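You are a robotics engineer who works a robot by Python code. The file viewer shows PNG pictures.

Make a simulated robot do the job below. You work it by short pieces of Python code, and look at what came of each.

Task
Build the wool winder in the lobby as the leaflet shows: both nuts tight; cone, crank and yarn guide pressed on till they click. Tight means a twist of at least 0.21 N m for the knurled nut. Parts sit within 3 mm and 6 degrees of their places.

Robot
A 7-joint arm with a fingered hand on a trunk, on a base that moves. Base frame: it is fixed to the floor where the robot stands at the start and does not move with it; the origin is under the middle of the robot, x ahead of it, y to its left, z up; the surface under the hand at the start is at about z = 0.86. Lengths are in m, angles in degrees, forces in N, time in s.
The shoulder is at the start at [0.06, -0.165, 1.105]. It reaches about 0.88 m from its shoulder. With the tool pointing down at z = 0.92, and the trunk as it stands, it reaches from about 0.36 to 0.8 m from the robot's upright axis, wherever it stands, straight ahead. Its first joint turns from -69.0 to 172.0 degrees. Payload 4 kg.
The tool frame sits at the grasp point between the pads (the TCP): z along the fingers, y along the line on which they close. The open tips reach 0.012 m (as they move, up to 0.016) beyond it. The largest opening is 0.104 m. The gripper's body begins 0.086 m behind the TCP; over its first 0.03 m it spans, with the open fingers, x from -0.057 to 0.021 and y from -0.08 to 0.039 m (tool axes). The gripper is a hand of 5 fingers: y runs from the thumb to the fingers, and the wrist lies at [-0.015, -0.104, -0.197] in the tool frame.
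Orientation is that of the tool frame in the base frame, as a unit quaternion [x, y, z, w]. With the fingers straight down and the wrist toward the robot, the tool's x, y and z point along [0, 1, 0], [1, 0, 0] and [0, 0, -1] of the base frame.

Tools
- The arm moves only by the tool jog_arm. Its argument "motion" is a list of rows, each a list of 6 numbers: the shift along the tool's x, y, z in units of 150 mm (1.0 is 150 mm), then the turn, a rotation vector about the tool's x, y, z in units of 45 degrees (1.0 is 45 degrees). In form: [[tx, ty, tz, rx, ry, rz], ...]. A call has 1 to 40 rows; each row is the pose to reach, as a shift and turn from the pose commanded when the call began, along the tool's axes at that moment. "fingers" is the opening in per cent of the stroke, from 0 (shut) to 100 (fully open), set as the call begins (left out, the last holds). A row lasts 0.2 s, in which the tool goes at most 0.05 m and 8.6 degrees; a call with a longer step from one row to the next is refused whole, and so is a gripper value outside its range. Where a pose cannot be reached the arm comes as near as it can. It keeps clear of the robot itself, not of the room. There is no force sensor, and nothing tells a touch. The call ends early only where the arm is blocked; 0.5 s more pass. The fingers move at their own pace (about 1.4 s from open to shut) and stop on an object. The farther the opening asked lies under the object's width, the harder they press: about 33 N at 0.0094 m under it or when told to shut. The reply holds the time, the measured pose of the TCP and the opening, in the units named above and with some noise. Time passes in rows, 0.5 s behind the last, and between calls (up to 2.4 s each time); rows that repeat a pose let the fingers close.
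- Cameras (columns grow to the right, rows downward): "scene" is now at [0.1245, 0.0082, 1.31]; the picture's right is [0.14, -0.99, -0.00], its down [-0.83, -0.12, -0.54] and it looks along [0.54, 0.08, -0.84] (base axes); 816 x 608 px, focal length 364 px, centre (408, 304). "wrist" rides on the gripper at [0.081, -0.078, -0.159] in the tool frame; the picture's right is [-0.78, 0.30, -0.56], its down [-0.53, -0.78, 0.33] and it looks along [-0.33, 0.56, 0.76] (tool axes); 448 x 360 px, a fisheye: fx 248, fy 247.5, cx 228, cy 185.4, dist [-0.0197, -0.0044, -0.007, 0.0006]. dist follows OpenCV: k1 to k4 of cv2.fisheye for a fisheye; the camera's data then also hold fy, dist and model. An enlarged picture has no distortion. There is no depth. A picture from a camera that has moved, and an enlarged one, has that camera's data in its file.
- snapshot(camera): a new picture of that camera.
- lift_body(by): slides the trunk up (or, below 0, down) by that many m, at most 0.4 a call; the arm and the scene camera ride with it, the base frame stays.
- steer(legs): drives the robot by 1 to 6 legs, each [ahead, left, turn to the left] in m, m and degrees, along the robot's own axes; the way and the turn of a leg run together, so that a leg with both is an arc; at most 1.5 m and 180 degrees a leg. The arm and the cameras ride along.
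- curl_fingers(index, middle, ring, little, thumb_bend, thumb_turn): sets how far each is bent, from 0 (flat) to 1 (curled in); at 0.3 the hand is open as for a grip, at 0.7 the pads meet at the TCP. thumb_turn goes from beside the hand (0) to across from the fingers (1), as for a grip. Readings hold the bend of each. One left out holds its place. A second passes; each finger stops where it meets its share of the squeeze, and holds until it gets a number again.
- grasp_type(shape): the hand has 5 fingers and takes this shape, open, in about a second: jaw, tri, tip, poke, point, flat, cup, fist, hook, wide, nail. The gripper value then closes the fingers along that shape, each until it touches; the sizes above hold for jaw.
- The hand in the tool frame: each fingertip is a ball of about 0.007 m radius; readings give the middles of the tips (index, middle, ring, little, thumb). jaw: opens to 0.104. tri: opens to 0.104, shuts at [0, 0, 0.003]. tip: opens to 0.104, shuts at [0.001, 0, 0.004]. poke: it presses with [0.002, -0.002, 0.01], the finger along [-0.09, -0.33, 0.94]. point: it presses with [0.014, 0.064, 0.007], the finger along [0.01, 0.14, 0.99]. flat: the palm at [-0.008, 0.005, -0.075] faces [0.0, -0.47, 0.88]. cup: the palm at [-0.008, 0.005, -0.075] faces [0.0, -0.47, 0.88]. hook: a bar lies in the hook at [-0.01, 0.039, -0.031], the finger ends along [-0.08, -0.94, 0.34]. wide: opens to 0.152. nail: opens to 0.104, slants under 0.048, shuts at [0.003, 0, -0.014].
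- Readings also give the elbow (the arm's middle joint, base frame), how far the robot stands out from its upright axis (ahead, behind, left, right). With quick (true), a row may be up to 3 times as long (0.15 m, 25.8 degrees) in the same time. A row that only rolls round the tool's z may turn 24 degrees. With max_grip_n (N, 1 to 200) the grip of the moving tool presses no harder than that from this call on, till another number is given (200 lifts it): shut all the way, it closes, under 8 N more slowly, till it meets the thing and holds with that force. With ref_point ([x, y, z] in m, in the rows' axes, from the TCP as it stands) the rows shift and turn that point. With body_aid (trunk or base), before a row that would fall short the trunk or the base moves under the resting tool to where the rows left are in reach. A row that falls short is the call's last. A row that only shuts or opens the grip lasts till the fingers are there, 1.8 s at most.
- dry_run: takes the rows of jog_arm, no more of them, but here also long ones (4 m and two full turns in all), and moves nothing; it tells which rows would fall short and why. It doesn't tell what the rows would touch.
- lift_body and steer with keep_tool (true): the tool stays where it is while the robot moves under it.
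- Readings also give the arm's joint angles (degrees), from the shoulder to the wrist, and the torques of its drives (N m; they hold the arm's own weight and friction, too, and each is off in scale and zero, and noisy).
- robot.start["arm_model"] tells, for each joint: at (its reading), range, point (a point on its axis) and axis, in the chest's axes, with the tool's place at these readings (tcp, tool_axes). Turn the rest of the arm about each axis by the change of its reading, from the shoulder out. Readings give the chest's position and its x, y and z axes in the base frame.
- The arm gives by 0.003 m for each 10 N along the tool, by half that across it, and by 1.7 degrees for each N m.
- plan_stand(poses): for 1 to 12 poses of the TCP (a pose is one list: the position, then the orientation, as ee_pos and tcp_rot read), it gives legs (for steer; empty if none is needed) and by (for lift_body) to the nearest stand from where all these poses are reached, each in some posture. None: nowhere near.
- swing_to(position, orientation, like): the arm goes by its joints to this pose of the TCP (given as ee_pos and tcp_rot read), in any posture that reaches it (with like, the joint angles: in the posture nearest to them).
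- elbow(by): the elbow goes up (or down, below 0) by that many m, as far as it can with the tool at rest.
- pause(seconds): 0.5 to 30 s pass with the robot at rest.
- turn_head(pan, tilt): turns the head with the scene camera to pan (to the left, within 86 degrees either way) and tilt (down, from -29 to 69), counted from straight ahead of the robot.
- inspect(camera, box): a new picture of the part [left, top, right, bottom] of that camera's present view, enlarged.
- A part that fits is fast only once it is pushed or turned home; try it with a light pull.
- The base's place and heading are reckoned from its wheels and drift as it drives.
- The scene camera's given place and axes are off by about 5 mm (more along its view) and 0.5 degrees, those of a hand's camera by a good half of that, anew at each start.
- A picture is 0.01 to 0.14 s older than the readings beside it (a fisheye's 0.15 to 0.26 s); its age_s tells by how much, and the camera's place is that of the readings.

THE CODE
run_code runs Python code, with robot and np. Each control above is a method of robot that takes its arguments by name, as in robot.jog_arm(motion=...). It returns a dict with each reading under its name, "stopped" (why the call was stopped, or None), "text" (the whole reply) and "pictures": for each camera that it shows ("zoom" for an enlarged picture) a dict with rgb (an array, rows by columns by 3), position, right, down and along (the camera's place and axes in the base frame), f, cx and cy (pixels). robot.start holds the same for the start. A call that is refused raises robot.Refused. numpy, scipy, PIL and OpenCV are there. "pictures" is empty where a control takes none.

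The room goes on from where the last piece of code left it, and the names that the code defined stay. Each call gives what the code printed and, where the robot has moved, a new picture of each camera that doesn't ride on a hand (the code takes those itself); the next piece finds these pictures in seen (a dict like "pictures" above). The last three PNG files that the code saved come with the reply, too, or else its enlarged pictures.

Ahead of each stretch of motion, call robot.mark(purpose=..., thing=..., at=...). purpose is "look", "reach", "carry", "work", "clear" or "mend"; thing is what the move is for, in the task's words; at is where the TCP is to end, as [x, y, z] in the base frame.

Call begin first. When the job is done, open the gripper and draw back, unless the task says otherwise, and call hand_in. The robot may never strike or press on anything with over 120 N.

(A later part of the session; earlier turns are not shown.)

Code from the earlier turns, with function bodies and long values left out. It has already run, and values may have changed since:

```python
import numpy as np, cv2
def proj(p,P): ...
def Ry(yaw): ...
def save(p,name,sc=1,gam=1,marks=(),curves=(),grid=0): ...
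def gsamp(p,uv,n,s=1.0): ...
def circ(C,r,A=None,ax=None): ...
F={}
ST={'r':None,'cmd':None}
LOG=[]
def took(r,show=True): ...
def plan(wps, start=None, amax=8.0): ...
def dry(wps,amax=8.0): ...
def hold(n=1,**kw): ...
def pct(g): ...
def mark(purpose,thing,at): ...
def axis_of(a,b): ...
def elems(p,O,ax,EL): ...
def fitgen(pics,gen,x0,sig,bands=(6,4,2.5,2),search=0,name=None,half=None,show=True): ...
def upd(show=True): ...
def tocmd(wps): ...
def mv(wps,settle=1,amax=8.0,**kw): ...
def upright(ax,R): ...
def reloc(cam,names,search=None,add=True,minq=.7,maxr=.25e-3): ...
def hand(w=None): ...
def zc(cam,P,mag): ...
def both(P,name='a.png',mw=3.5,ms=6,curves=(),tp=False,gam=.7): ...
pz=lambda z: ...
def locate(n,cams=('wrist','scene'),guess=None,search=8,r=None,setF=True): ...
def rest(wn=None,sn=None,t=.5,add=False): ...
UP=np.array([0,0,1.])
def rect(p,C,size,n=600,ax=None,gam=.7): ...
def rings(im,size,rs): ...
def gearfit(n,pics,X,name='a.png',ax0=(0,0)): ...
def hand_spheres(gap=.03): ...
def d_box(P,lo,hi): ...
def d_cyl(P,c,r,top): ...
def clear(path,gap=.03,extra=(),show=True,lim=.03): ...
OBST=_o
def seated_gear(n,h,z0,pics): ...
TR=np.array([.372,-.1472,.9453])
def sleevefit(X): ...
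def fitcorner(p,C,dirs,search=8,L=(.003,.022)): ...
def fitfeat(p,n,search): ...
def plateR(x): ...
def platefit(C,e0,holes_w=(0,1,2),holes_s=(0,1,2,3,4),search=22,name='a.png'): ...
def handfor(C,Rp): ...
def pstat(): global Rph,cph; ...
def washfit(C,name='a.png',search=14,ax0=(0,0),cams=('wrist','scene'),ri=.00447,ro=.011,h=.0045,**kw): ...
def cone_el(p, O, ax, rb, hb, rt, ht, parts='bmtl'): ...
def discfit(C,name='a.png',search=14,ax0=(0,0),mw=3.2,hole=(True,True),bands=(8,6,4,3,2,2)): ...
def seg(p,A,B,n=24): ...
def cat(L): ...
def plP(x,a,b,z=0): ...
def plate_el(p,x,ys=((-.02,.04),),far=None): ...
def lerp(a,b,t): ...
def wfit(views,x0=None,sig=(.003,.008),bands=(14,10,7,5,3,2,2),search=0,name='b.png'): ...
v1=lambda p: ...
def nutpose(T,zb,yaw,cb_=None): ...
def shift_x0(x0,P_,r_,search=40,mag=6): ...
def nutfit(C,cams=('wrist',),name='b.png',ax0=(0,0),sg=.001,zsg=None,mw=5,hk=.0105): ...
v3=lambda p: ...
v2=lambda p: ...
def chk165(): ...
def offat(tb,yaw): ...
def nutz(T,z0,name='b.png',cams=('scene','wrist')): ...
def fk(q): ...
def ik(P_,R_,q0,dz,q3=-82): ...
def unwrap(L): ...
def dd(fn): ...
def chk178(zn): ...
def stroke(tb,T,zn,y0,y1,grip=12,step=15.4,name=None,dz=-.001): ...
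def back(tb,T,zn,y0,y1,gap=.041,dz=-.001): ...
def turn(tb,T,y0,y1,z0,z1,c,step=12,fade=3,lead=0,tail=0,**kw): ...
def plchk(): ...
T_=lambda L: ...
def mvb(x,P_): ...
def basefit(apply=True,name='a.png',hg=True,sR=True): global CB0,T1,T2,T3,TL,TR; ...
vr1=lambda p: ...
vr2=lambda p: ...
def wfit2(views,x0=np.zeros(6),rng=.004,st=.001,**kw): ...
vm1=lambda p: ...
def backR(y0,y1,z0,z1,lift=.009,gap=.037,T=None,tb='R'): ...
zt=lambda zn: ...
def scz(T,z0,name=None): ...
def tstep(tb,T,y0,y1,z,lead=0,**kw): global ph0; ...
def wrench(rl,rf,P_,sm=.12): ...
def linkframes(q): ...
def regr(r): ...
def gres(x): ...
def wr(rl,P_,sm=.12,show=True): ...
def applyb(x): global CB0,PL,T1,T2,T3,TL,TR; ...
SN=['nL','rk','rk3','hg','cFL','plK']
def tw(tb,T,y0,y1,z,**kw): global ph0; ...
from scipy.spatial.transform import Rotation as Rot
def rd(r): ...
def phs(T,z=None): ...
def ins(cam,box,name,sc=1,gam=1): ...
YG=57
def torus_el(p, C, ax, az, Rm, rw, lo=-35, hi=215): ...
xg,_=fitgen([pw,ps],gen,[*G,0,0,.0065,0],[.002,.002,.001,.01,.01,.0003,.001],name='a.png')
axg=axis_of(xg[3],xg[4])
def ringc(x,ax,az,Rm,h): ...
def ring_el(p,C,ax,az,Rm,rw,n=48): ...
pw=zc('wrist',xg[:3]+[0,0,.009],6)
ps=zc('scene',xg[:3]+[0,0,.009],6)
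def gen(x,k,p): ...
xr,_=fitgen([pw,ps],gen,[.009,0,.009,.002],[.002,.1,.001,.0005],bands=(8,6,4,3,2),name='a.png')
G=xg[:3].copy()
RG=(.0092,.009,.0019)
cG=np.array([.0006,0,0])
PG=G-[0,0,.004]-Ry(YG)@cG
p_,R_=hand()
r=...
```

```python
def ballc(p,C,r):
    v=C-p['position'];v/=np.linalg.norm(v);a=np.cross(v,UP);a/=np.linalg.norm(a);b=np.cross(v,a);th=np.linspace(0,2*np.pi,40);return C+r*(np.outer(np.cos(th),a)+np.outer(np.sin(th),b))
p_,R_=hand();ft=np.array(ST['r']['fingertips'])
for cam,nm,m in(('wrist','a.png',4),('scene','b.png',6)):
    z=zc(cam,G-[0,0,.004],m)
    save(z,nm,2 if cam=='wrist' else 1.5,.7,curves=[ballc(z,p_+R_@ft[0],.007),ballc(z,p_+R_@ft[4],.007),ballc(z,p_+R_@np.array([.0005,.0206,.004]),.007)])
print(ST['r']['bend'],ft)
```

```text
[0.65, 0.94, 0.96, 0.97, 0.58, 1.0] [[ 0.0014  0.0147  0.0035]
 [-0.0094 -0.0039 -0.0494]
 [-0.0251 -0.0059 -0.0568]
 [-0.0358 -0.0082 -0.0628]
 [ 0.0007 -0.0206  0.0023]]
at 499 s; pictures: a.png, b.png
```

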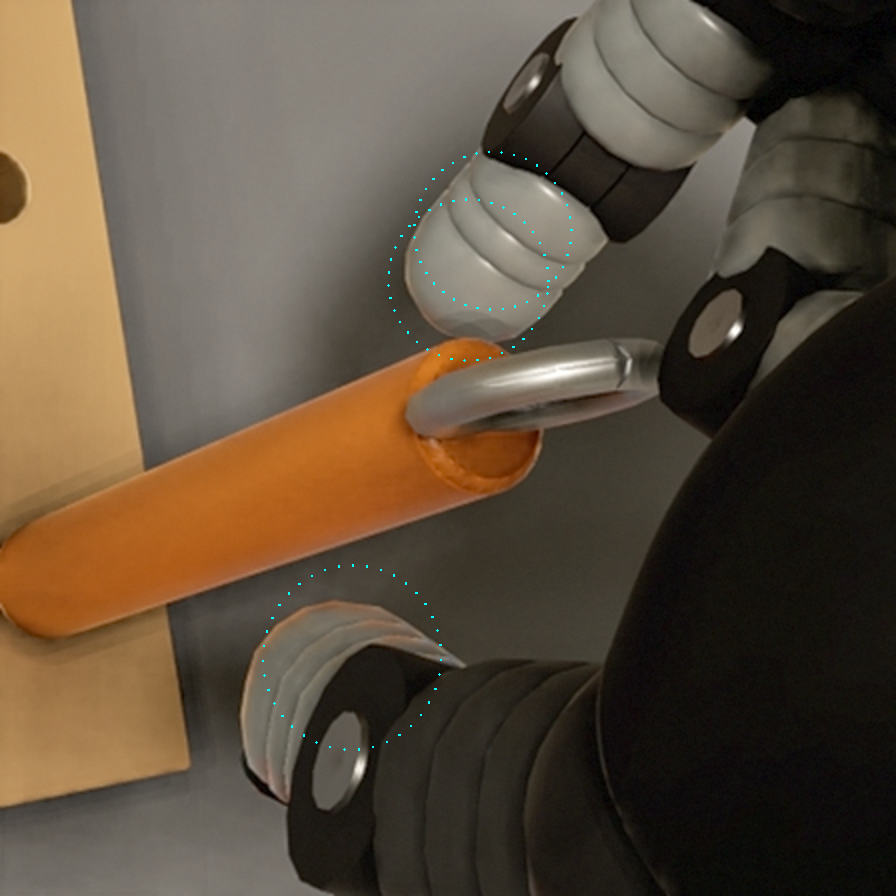

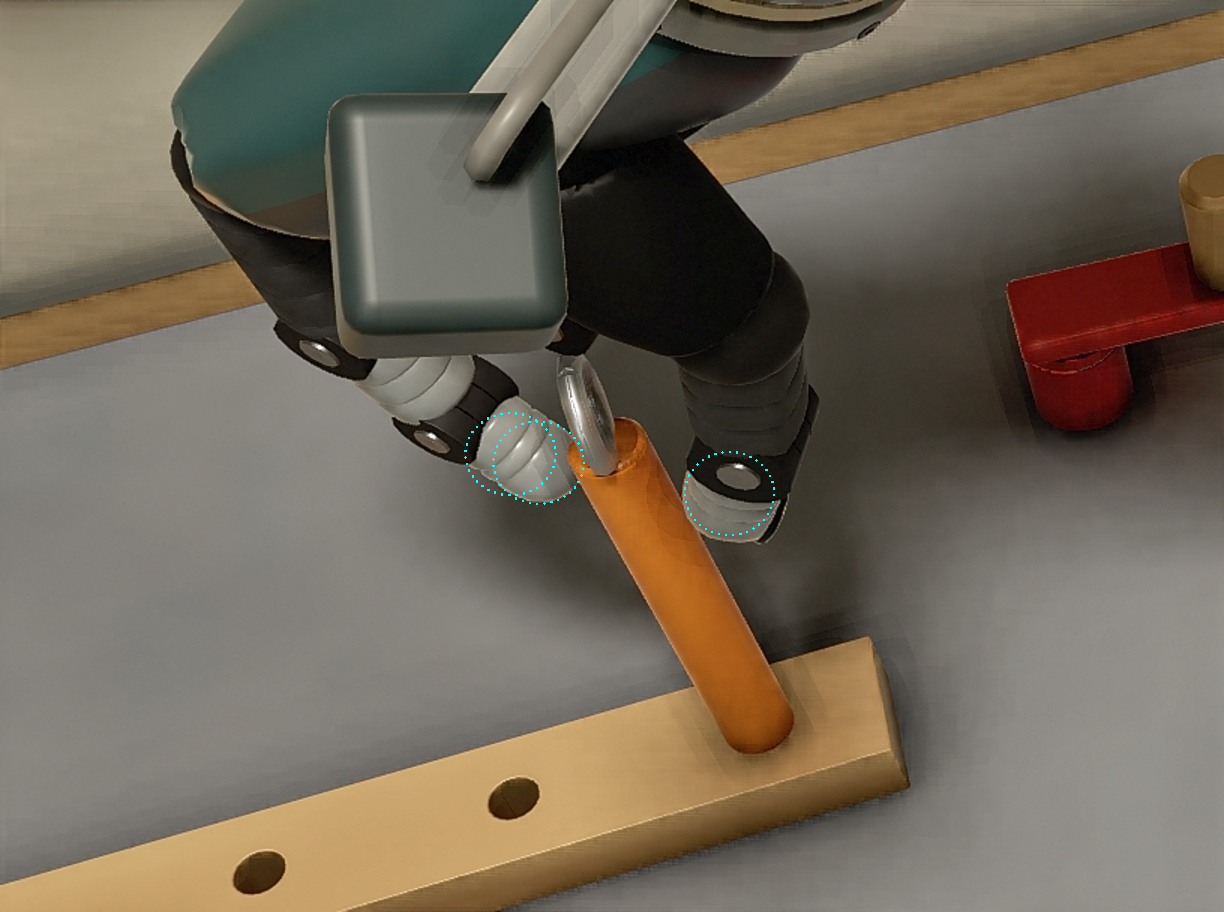

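```python
took(robot.pause(seconds=.5),False);r=ST['r'];print(r['finger_gap'],r['bend'],[r['fingertips'][i] for i in(0,1,4)])
reloc('wrist',['rk','rk2','rk3'],add=False);reloc('scene',SN,add=False);upd()
def guidefit(G0,ax0=(0,0),name='a.png',mw=3.5,parts='lbt',sg=.002,cams=('wrist','scene'),search=0,top=-.02):
    pics=[zc(c,G0-[0,0,.04],mw if c=='wrist' else 6) for c in cams]
    EL=[('l',.0065,-.08,top),('l',.0065,-.08,-.045)]
    if 'b' in parts: EL+=[('c',.0062,-.0857,0,70)]
    if 't' in parts: EL+=[('c',.0063,-.0003,90,30),('c',.0063,-.0003,-90,30)]
    gen=lambda x,k,p:elems(p,x[:3],axis_of(x[3],x[4]),EL)
    x,_=fitgen(pics,gen,[*G0,*ax0],[sg,sg,sg,.03,.03],name=name,search=search);ax=axis_of(x[3],x[4]);p_,R_=hand()
    print('top',x[:3].round(4),'lean',np.degrees(x[3:5]).round(2),'shoulder',(x[:3]-ax*.0857).round(4),'in hand',(R_.T@(x[:3]-p_)).round(4),(R_.T@ax).round(3));return x
xg=guidefit(G)
both(G,'b.png',3.5,6)
```

```text
0.0279 [0.6, 0.93, 0.95, 0.96, 0.6, 1.0] [[0.0013, 0.0209, 0.0045], [-0.0087, -0.0038, -0.0473], [-0.0012, -0.022, 0.0037]]
wrist reloc [-0.2  0.7 -0.2 -0.6 -0.4 -0.5] {'rk': 0.01, 'rk2': 0.01, 'rk3': 0.01}
scene reloc [ 0.1 -0.1  0.5  0.1  0.5  0. ] {'nL': 0.08, 'rk': 0.05, 'rk3': 0.03, 'hg': 0.08, 'plK': 0.02}
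hand [0.5044 0.2879 0.9648] yaw 56.93 down [-0.01  0.3 ] off [-2.  -1.2 -0.2] [ 0.13 -0.04 -0.21]
fit [ 0.5042  0.2882  0.9691 -0.0088 -0.001 ] sd [0.33 0.09 0.34 2.67 1.03] q [np.float64(0.85), np.float64(0.76)]
top [0.5042 0.2882 0.9691] lean [-0.5  -0.06] shoulder [0.505  0.2882 0.8834] in hand [ 0.0003  0.0002 -0.0043] [ 0.01  -0.001 -1.   ]
at 500 s; pictures: scene, a.png, b.png
```

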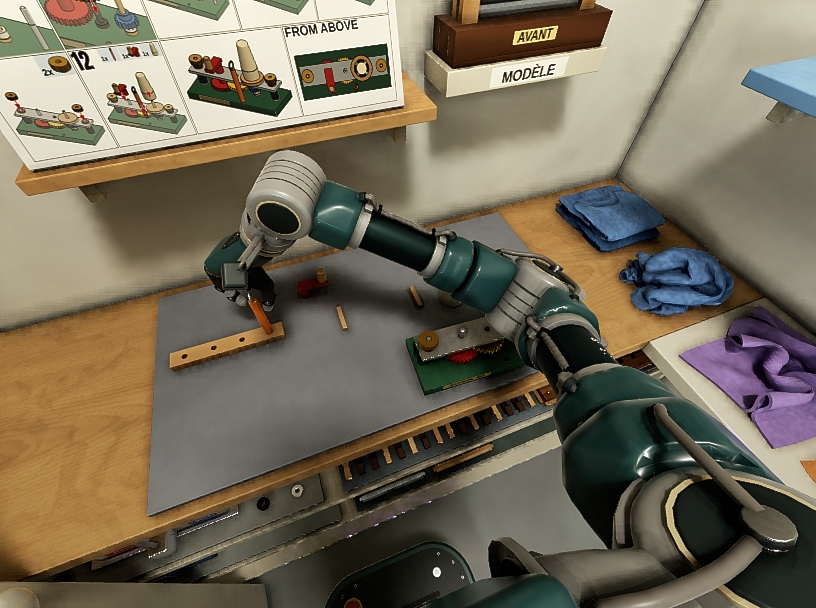

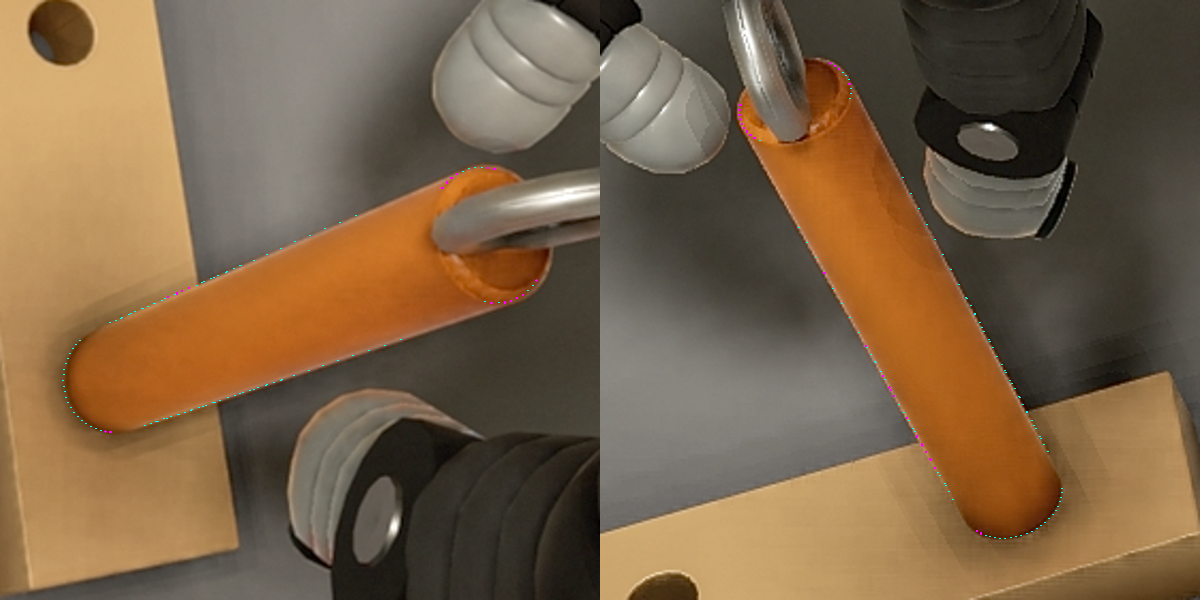

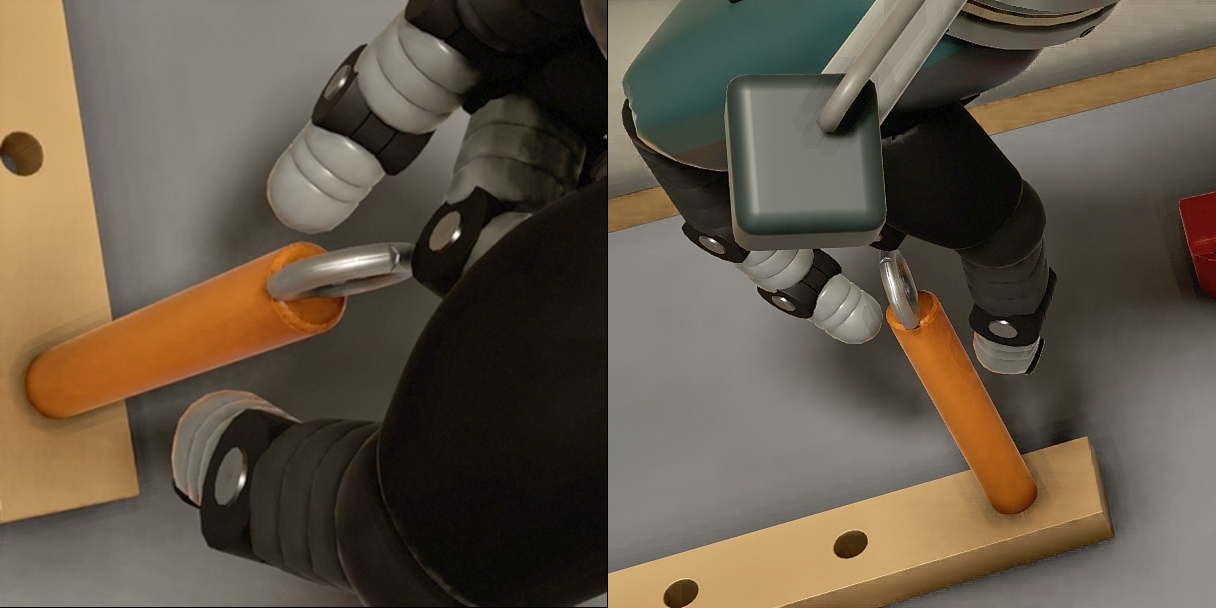

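```python
mark('reach','yarn guide',PG)
r=hold(1,fingers=0,max_grip_n=11);print([r['fingertips'][i] for i in(0,1,4)])
reloc('wrist',['rk','rk2','rk3'],add=False);reloc('scene',SN,add=False);upd()
xg=guidefit(xg[:3],xg[3:5])
both(G,'b.png',3.5,6)
```

```text
t 501.5 pos [0.5041, 0.2876, 0.9648] yaw 57.0 tilt 0.49 gap 0.008 stop None 
   q [58.3, 22.7, -54.2, 103.0, 59.0, -78.8, 7.5] elbow [0.3167, -0.063, 1.0299] chest [-0.0174, 0.2146, 1.1894]
[[0.0011, 0.011, 0.0047], [-0.0087, -0.0033, -0.0515], [-0.0013, -0.0119, 0.003]]
wrist reloc [-0.2  0.7 -0.  -0.9 -0.2 -0.1] {'rk': 0.03, 'rk2': 0.01, 'rk3': 0.02}
scene reloc [ 0.1 -0.1  0.4  0.1  0.5  0. ] {'nL': 0.08, 'rk': 0.05, 'rk3': 0.03, 'hg': 0.12, 'plK': 0.06}
hand [0.5044 0.288  0.9646] yaw 56.90 down [0.   0.31] off [-2.  -1.  -0.4] [ 0.15 -0.05 -0.23]
fit [ 0.5023  0.2871  0.9713 -0.0097 -0.005 ] sd [0.31 0.08 0.37 2.25 0.92] q [np.float64(0.84), np.float64(0.67)]
top [0.5023 0.2871 0.9713] lean [-0.56 -0.29] shoulder [0.5031 0.2875 0.8856] in hand [ 0.0013 -0.002  -0.0067] [ 0.008 -0.005 -1.   ]
at 501 s; pictures: scene, a.png, b.png
```

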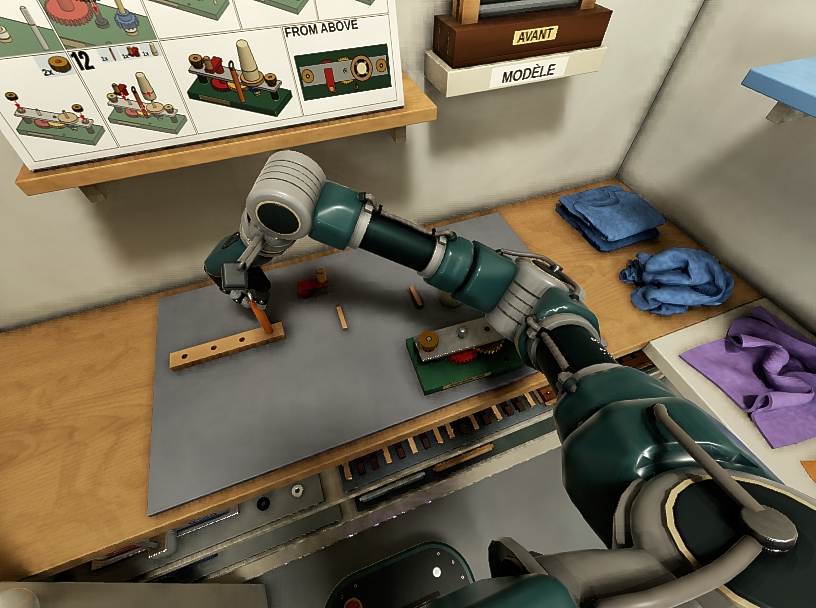

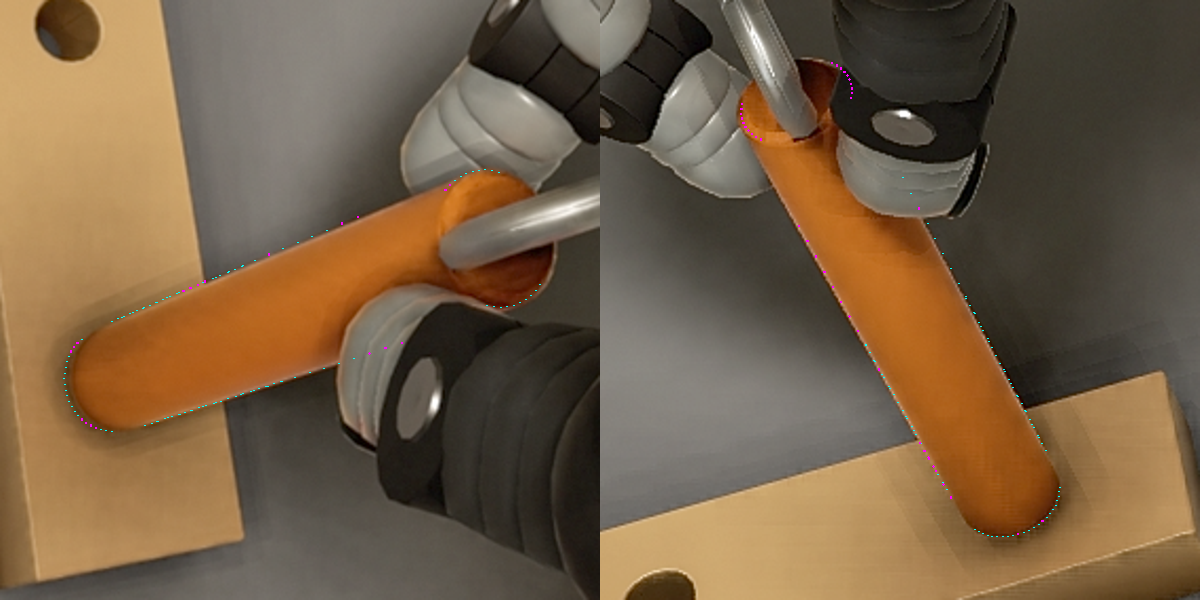

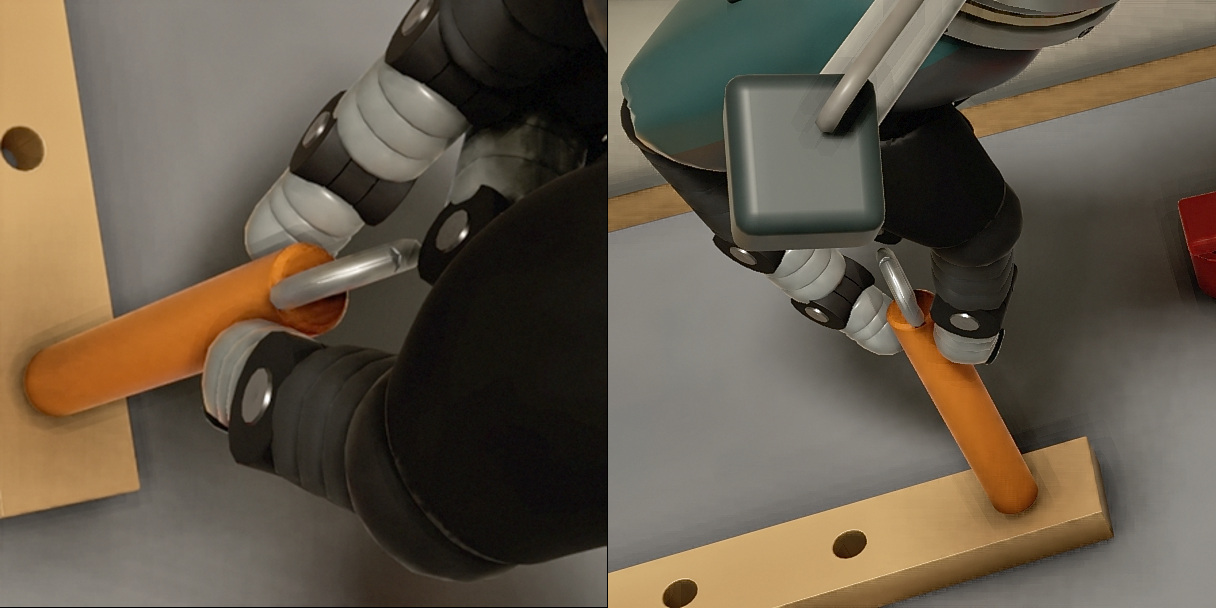

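```python
def ringaz(top,ax,name='b.png',az0=None,cams=('wrist','scene')):
    pics=[zc(c,top+ax*.009,6) for c in cams]
    gen=lambda x,k,p:ring_el(p,top+ax*RG[0]+np.array([x[1],x[2],0]),ax,x[0],RG[1],RG[2])
    if az0 is None:
        az0=max((sum(np.sqrt(np.minimum(gsamp(p,*gen([a,0,0],k,p)),.05)).mean() for k,p in enumerate(pics)),a) for a in np.radians(np.arange(-40,40,1.5)))[1]
    x,_=fitgen(pics,gen,[az0,0,0],[.1,.0003,.0003],bands=(5,4,3,2),name=name);print('ring azimuth %.1f'%np.degrees(x[0]));return np.degrees(x[0])
az=ringaz(np.array([.5043,.2880,.9691]),UP)
```

```text
fit [ 0.2653 -0.0001 -0.    ] sd [1.69 0.07 0.04] q [np.float64(0.44), np.float64(0.23)]
ring azimuth 15.2
at 501 s; pictures: b.png
```

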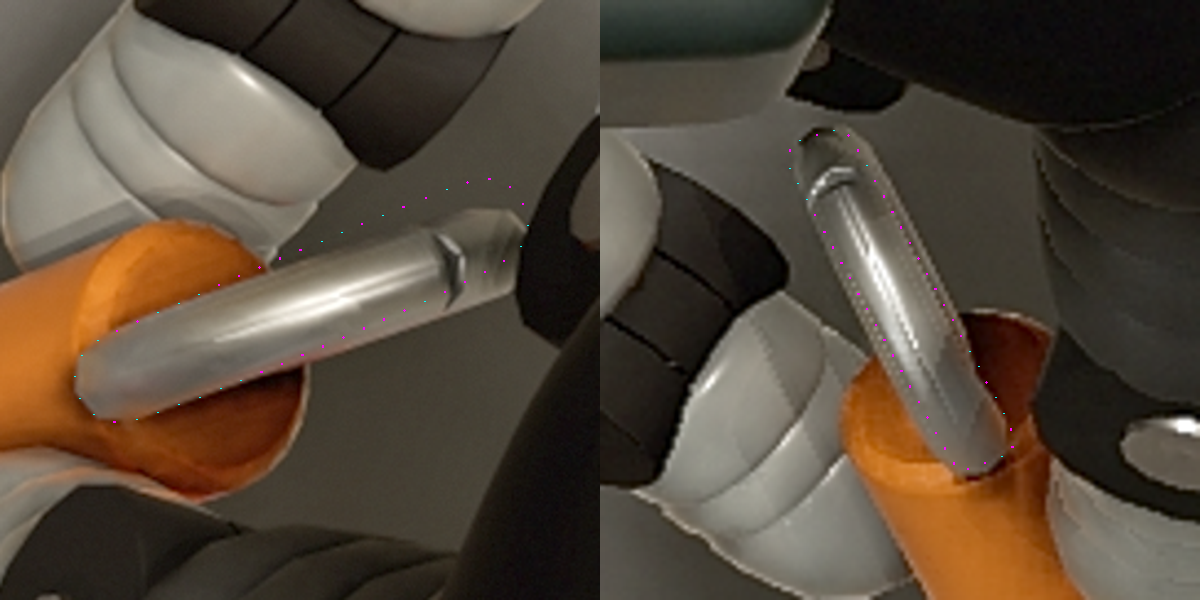

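```python
H=np.array(F['hg'][0]);p_,R_=hand();YH=42.5
W=[(p_+[0,0,.024],R_,.007),(np.array([.47,.215,1.045]),54,.04),(np.array([.385,.055,1.066]),47,.045),(np.r_[H[:2]+[.002,.012],1.05],43,.035),(np.r_[H[:2],1.02],YH,.02),(np.r_[H[:2],.994],YH,.01)]
dry(tocmd(W+[(np.r_[H[:2],.962],YH,.01)]))
OB2={k:OBST.pop(k) for k in('guide','ring')}
OBST['nR']=('c',TR[:2].copy(),.015,.9453);OBST['plate']=('b',[.34,-.16,.86],[.384,.076,.925])
ex=[(0,0,z,.007) for z in np.arange(.01,.09,.01)]+[(0,0,.091,.004)]
pl=plan(W);clear(pl,.01,extra=ex);print(len(pl))
```

```text
every row is in reach
fingertips at the last pose, as now bent (base frame): [[0.328, -0.054, 0.958], [0.325, -0.071, 1.014], [0.333, -0.085, 1.022], [0.34, -0.093, 1.028], [0.313, -0.071, 0.959]]
clearance mm (row, sphere): {'shelf': (30, 5, 16), 'h1': (19, 11, 46), 'rack': (-4, 0, 46), 'nL': (25, 10, 46), 'disc': (10, 16, 45), 'plate': (13, 16, 45)} of 18
18
at 501 s; pictures: scene
```

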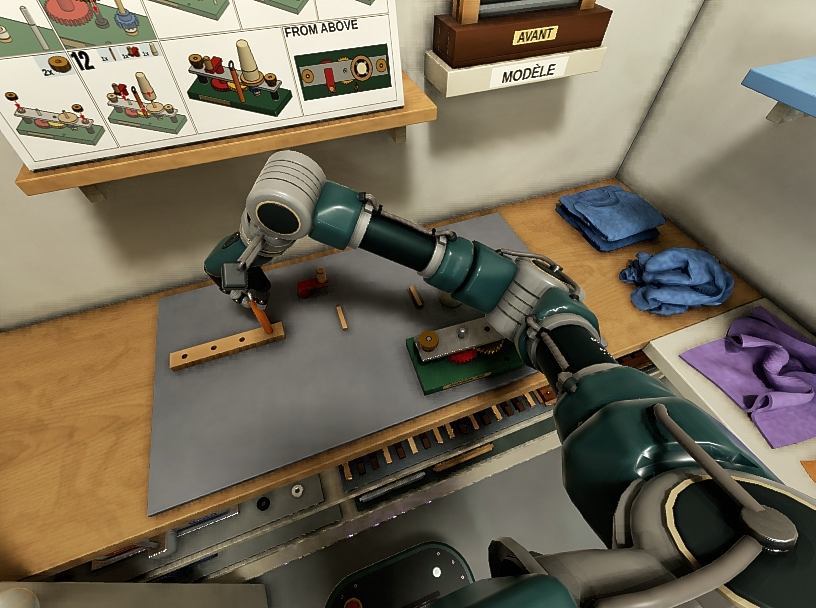

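```python
W=[(p_+[0,0,.024],R_,.007),(np.array([.47,.215,1.045]),54,.04),(np.array([.385,.055,1.066]),47,.045),(np.r_[H[:2]+[.002,.012],1.052],43,.035),(np.r_[H[:2],1.028],YH,.015)]
mark('carry','yarn guide',np.r_[H[:2],1.028])
r=mv(W,settle=0)
rest(['nL','plK','hg','nR']);upd();p_,R_=hand()
print([ST['r']['fingertips'][i] for i in(0,1,4)],ST['r']['finger_gap'])
both(p_-[0,0,.06],'b.png',2.5,4)
```

```text
t 505.2 pos [0.3199, -0.0625, 1.0301] yaw 43.1 tilt 0.11 gap 0.0063 stop None 
   q [41.9, 114.4, -44.7, 134.9, 116.9, -42.5, -23.8] elbow [-0.0368, -0.2658, 1.2923] chest [-0.0198, 0.2117, 1.1902]
wrist reloc [ 0.8  1.1 -0.7 -0.7  0.4 -1. ] {'nL': 0.05, 'plK': 0.14, 'hg': 0.03, 'nR': 0.03}
scene reloc [ 0.1 -0.   0.4  0.1  0.6 -0.1] {'nL': 0.04, 'rk': 0.05, 'rk3': 0.02, 'hg': 0.05, 'plK': 0.02}
hand [ 0.3206 -0.0633  1.029 ] yaw 42.90 down [-0.02 -0.26] off [-1.4 -2.6  0.6] [-0.12 -0.02  0.17]
[[0.0011, 0.011, 0.0047], [-0.0085, -0.0018, -0.059], [0.0009, -0.0108, 0.0034]] 0.0063
at 506 s; pictures: scene, b.png
```

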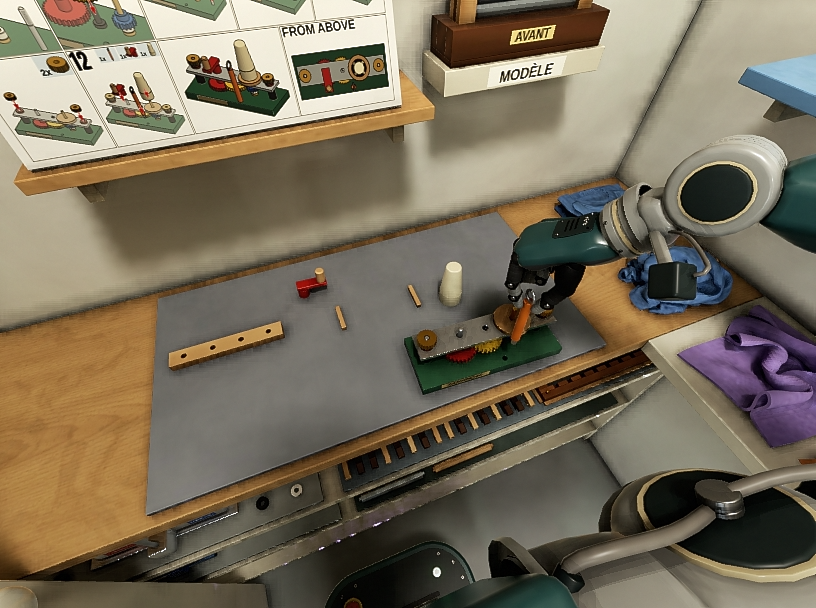

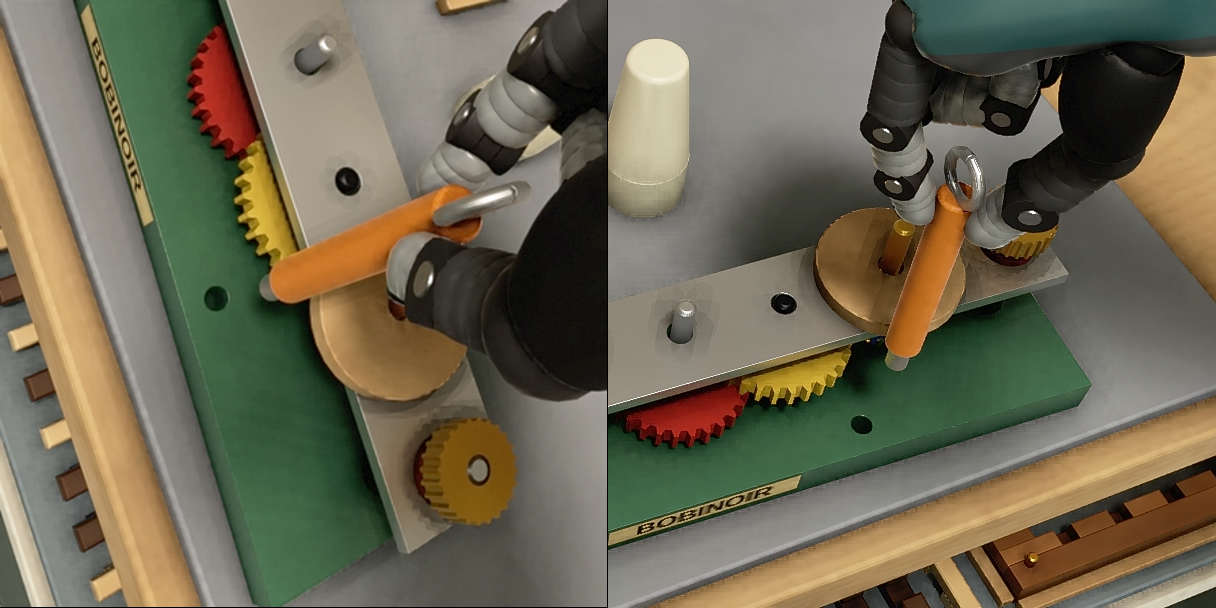

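```python
def guidefit2(G0,ax0=(0,0),name='a.png',mw=3.5,sg=.002,search=0,stub=None,fitstub=False):
    ax=axis_of(*ax0);pics=[zc(c,G0-ax*.05,mw if c=='wrist' else 6) for c in('wrist','scene')]
    def gen(x,k,p):
        EL=[('l',.0065,-.082,-.03),('l',.0065,-.082,-.05),('c',.0063,-.0857+(x[7] if fitstub else 0),0,70),('c',.0063,-.0003,90 ,30),('c',.0063,-.0003,-90,30)]
        if fitstub: EL+=[('l',x[6],-.0857-x[5]+.0015,-.0857-x[5]+.004),('c',x[6]-.0003,-.0857-x[5]+.0005,0,70)]
        elif stub: EL+=[('l',stub[1],-.0857-stub[0]+.0015,-.0857-stub[0]+.004),('c',stub[1]-.0003,-.0857-stub[0]+.0005,0,70)]
        return elems(p,x[:3],axis_of(x[3],x[4]),EL)
    x0=[*G0,*ax0];sg_=[sg,sg,sg,.03,.03]
    if fitstub: x0+=[.013,.004,0];sg_+=[.002,.0004,.0003]
    x,_=fitgen(pics,gen,x0,sg_,name=name,search=search,bands=(8,6,4,3,2,2));ax=axis_of(x[3],x[4]);p_,R_=hand();L=x[5] if fitstub else (stub[0] if stub else .013)
    tip=x[:3]-ax*(.0857+L)
    print('top',x[:3].round(4),'lean',np.degrees(x[3:5]).round(2),'shoulder',(x[:3]-ax*.0857).round(4),'tip-hole mm',((tip-H)*1e3).round(2),'in hand',(R_.T@(x[:3]-p_)).round(4),(R_.T@ax).round(3));return x
xg=guidefit2(p_+[0,0,.0045],(0,0),search=10)
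xg=guidefit2(xg[:3],xg[3:5],fitstub=True)
az=ringaz(xg[:3],axis_of(*xg[3:5]))
Hh,ims=locate('hg',setF=False);print(H)
```

```text
fit [ 0.321  -0.0628  1.0327  0.0205  0.0173] sd [0.11 0.07 0.13 1.72 1.14] q [np.float64(0.9), np.float64(0.85)]
top [ 0.321  -0.0628  1.0327] lean [1.18 0.99] shoulder [ 0.3192 -0.0643  0.947 ] tip-hole mm [-1.15 -2.77 47.4 ] in hand [ 0.0001  0.0006 -0.0037] [-0.004  0.023 -1.   ]
fit [ 0.3211 -0.0629  1.0328  0.0219  0.0151  0.0134  0.0041  0.    ] sd [0.11 0.06 0.19 1.39 0.81 0.24 0.03 0.2 ] q [np.float64(0.9), np.float64(0.89)]
top [ 0.3211 -0.0629  1.0328] lean [1.26 0.86] shoulder [ 0.3192 -0.0642  0.9472] tip-hole mm [-1.24 -2.64 47.12] in hand [ 0.      0.0006 -0.0038] [-0.007  0.023 -1.   ]
fit [-0.0883 -0.0003  0.0002] sd [3.84 0.07 0.03] q [np.float64(0.52), np.float64(0.52)]
ring azimuth -5.1
  hg wrist [ 0.3201 -0.0617  0.8866] r 4.24 q 0.92
  hg scene [ 0.3202 -0.0618  0.8866] r 4.25 q 1.00
  hg [ 0.3201 -0.0617  0.8866] [0.01 0.01]
[ 0.3201 -0.0617  0.8866]
at 506 s; pictures: a.png, b.png
```

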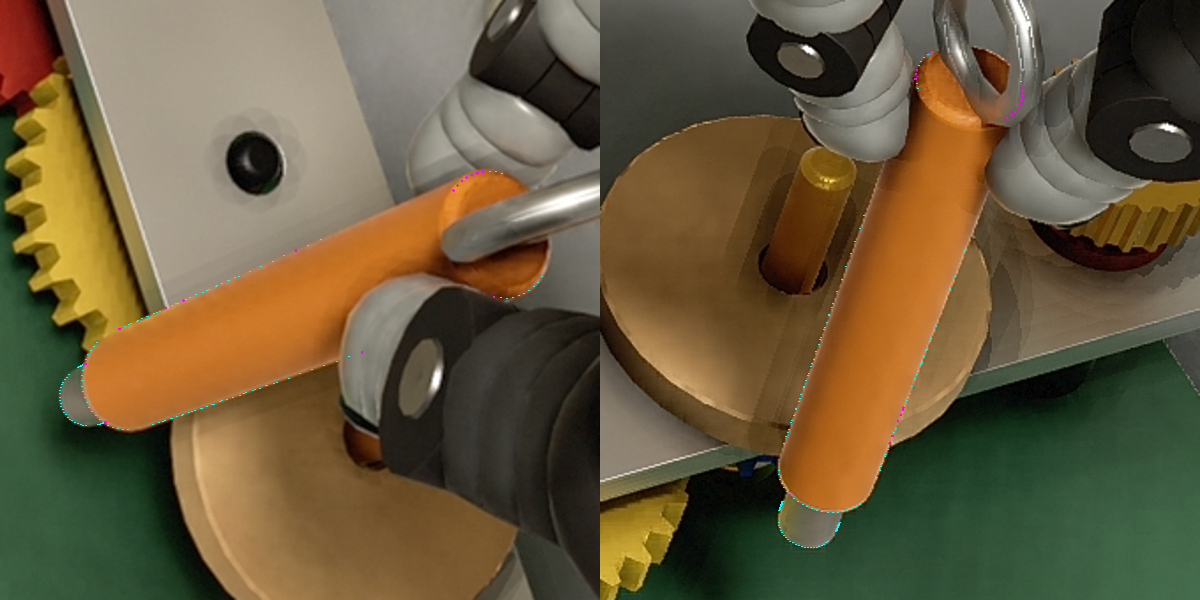

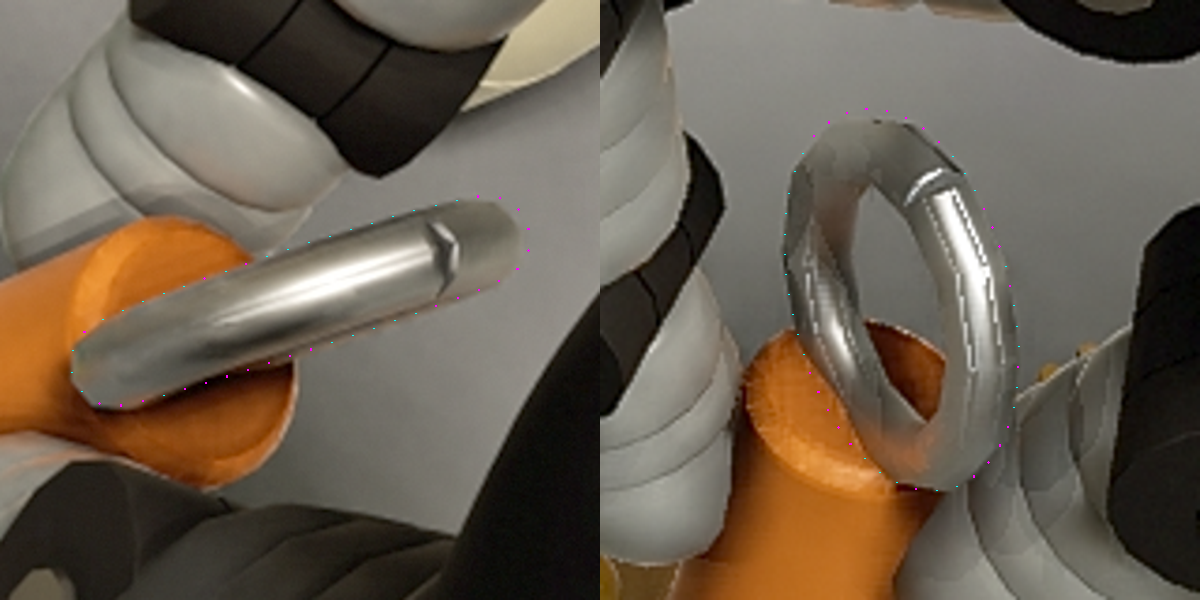

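```python
STUB=(.0133,.0041);LG=.0857+STUB[0]
def gpose(xg,target,dyaw=0,level=1.):
    p_,R_=hand();ax=axis_of(*xg[3:5]);tip=xg[:3]-ax*LG;ct=R_.T@(tip-p_)
    Rn=Rot.from_euler('z',dyaw,degrees=True).as_matrix()@Rot.from_rotvec(level*Rot.from_matrix(upright(ax,R_)@R_.T).as_rotvec()).as_matrix()@R_
    return lambda dz:(target+[0,0,dz]-Rn@ct,Rn)
pz=gpose(xg,H,dyaw=2.2)
mark('carry','yarn guide',pz(.003)[0])
r=mv([(*pz(.022),.012),(*pz(.003),.007)],settle=0)
rest(['nL','plK','nR']);upd();p_,R_=hand()
xg=guidefit2(p_+[0,0,.004],(0,0),stub=STUB,search=6)
az=ringaz(xg[:3],axis_of(*xg[3:5]),name='c.png')
both(H+[0,0,.005],'b.png',6,6,[circ(H,.00424)])
```

```text
t 507.2 pos [0.3194, -0.0606, 0.9832] yaw 44.6 tilt 1.08 gap 0.0063 stop None 
   q [39.6, 112.3, -52.4, 135.5, 111.8, -34.9, -27.1] elbow [-0.0212, -0.2731, 1.2858] chest [-0.0198, 0.2118, 1.1902]
wrist reloc [ 0.1  1.7  0.7 -1.8  0.3  0.1] {'nL': 0.02, 'nR': 0.0}
scene reloc [ 0.1 -0.1  0.4  0.2  0.6 -0. ] {'nL': 0.03, 'rk': 0.04, 'rk3': 0.02, 'plK': 0.02}
hand [ 0.3197 -0.0607  0.9835] yaw 44.57 down [1.13 0.45] off [-1.5 -1.2 -0.7] [-0.31  0.06 -0.36]
fit [ 0.3201 -0.0602  0.9874  0.0025  0.0035] sd [0.08 0.05 0.1  1.06 0.77] q [np.float64(0.86), np.float64(0.91)]
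top [ 0.3201 -0.0602  0.9874] lean [0.14 0.2 ] shoulder [ 0.3198 -0.0605  0.9017] tip-hole mm [-0.31  1.15  1.84] in hand [ 0.0001  0.0006 -0.004 ] [-0.008  0.024 -1.   ]
fit [-0.0681 -0.0005  0.0001] sd [3.62 0.08 0.02] q [np.float64(0.56), np.float64(0.46)]
ring azimuth -3.9
at 508 s; pictures: scene, a.png, c.png, b.png
```

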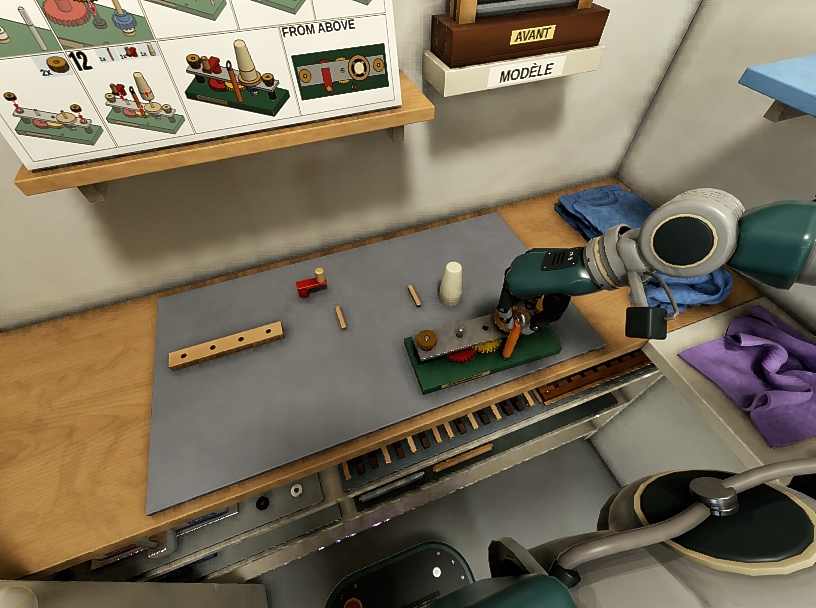

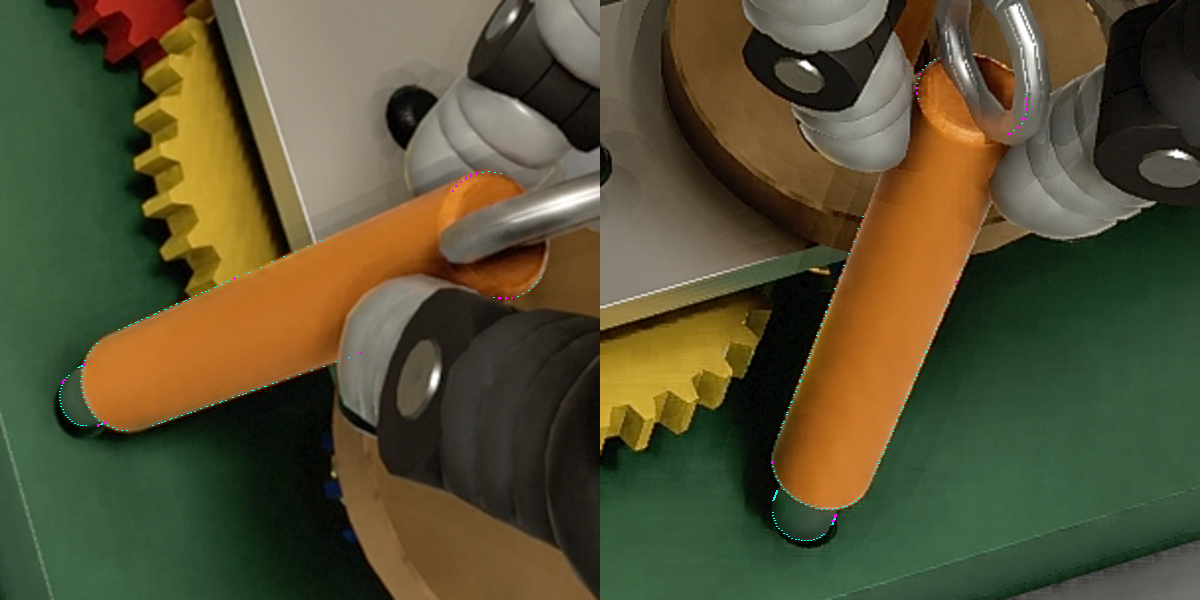

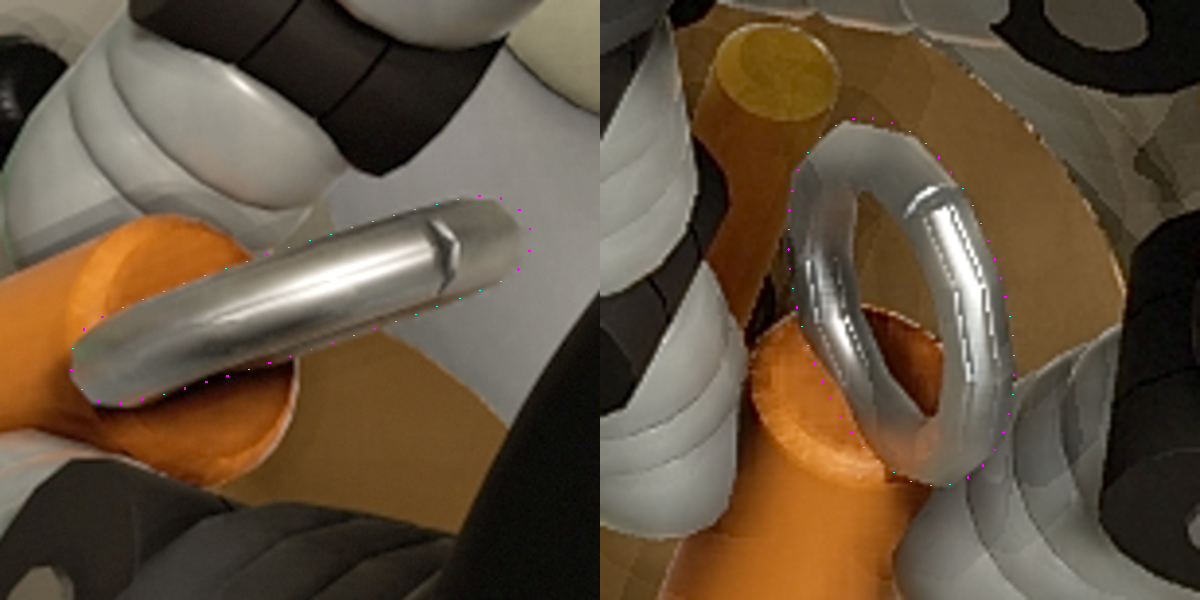

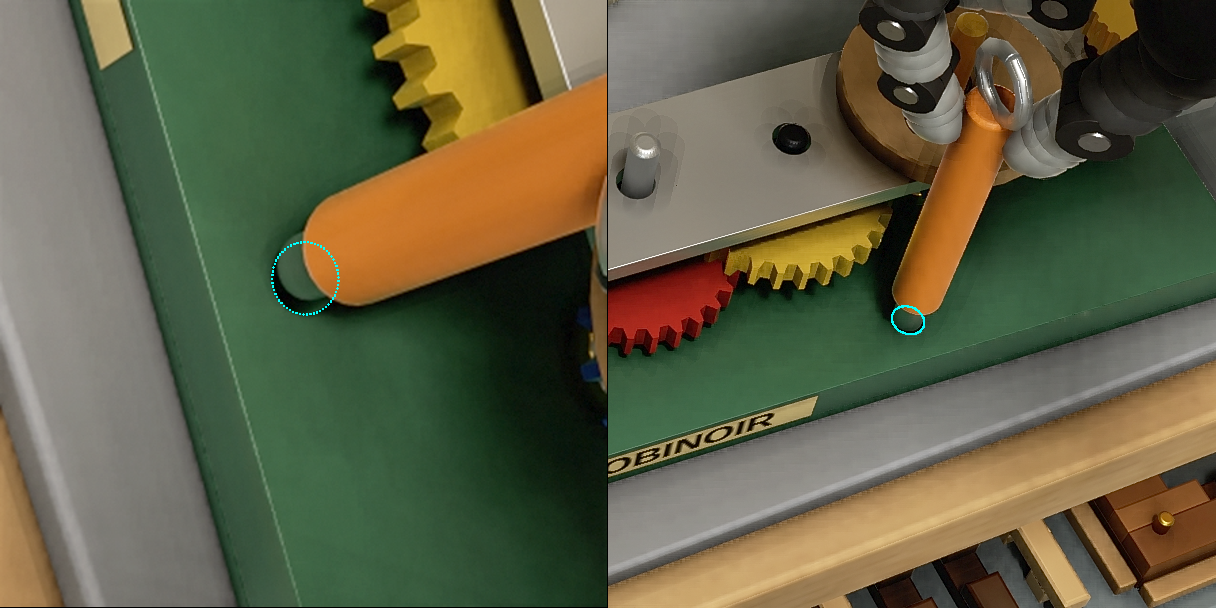

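```python
pz=gpose(xg,H,dyaw=1.2)
mark('work','yarn guide',pz(-.0133)[0])
r=mv([(*pz(.0016),.003),(*pz(.0005),.002)],settle=0);rd(r)
rest(['nL','plK','nR']);upd();p_,R_=hand()
xg=guidefit2(p_+[0,0,.004],(0,0),stub=STUB,search=4)
both(H+[0,0,.005],'b.png',6,6,[circ(H,.00424)])
```

```text
t 508.4 pos [0.3172, -0.0626, 0.9832] yaw 46.1 tilt 1.38 gap 0.0063 stop None 
   q [40.6, 111.9, -53.6, 134.6, 114.0, -35.6, -30.9] elbow [-0.0245, -0.2713, 1.2798] chest [-0.0198, 0.2119, 1.1902]
t 508.4 [0.3172, -0.0626, 0.9832] yaw 46.1 gap 0.0063 [ 1.1 11.   4.7] [ -8.5  -1.8 -59. ] [  0.9 -10.8   3.4] Ftool [-0.3  0.4  0.1] Mz -0.03 None
wrist reloc [ 0.5  0.7  0.8 -0.9  0.6 -0.3] {'nL': 0.02, 'nR': 0.01}
scene reloc [ 0.1 -0.1  0.3  0.2  0.7 -0.1] {'nL': 0.03, 'rk': 0.05, 'rk3': 0.02, 'plK': 0.02}
hand [ 0.3194 -0.0627  0.9823] yaw 46.11 down [1.19 0.9 ] off [-1.9 -1.7 -0.5] [-0.09  0.12 -0.01]
fit [ 0.3198 -0.0623  0.9862  0.0007 -0.0033] sd [0.1  0.06 0.11 1.32 0.81] q [np.float64(0.83), np.float64(0.8)]
top [ 0.3198 -0.0623  0.9862] lean [ 0.04 -0.19] shoulder [ 0.3198 -0.062   0.9005] tip-hole mm [-0.35 -0.22  0.64] in hand [-0.      0.0007 -0.0039] [-0.007  0.024 -1.   ]
at 509 s; pictures: scene, a.png, b.png
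```

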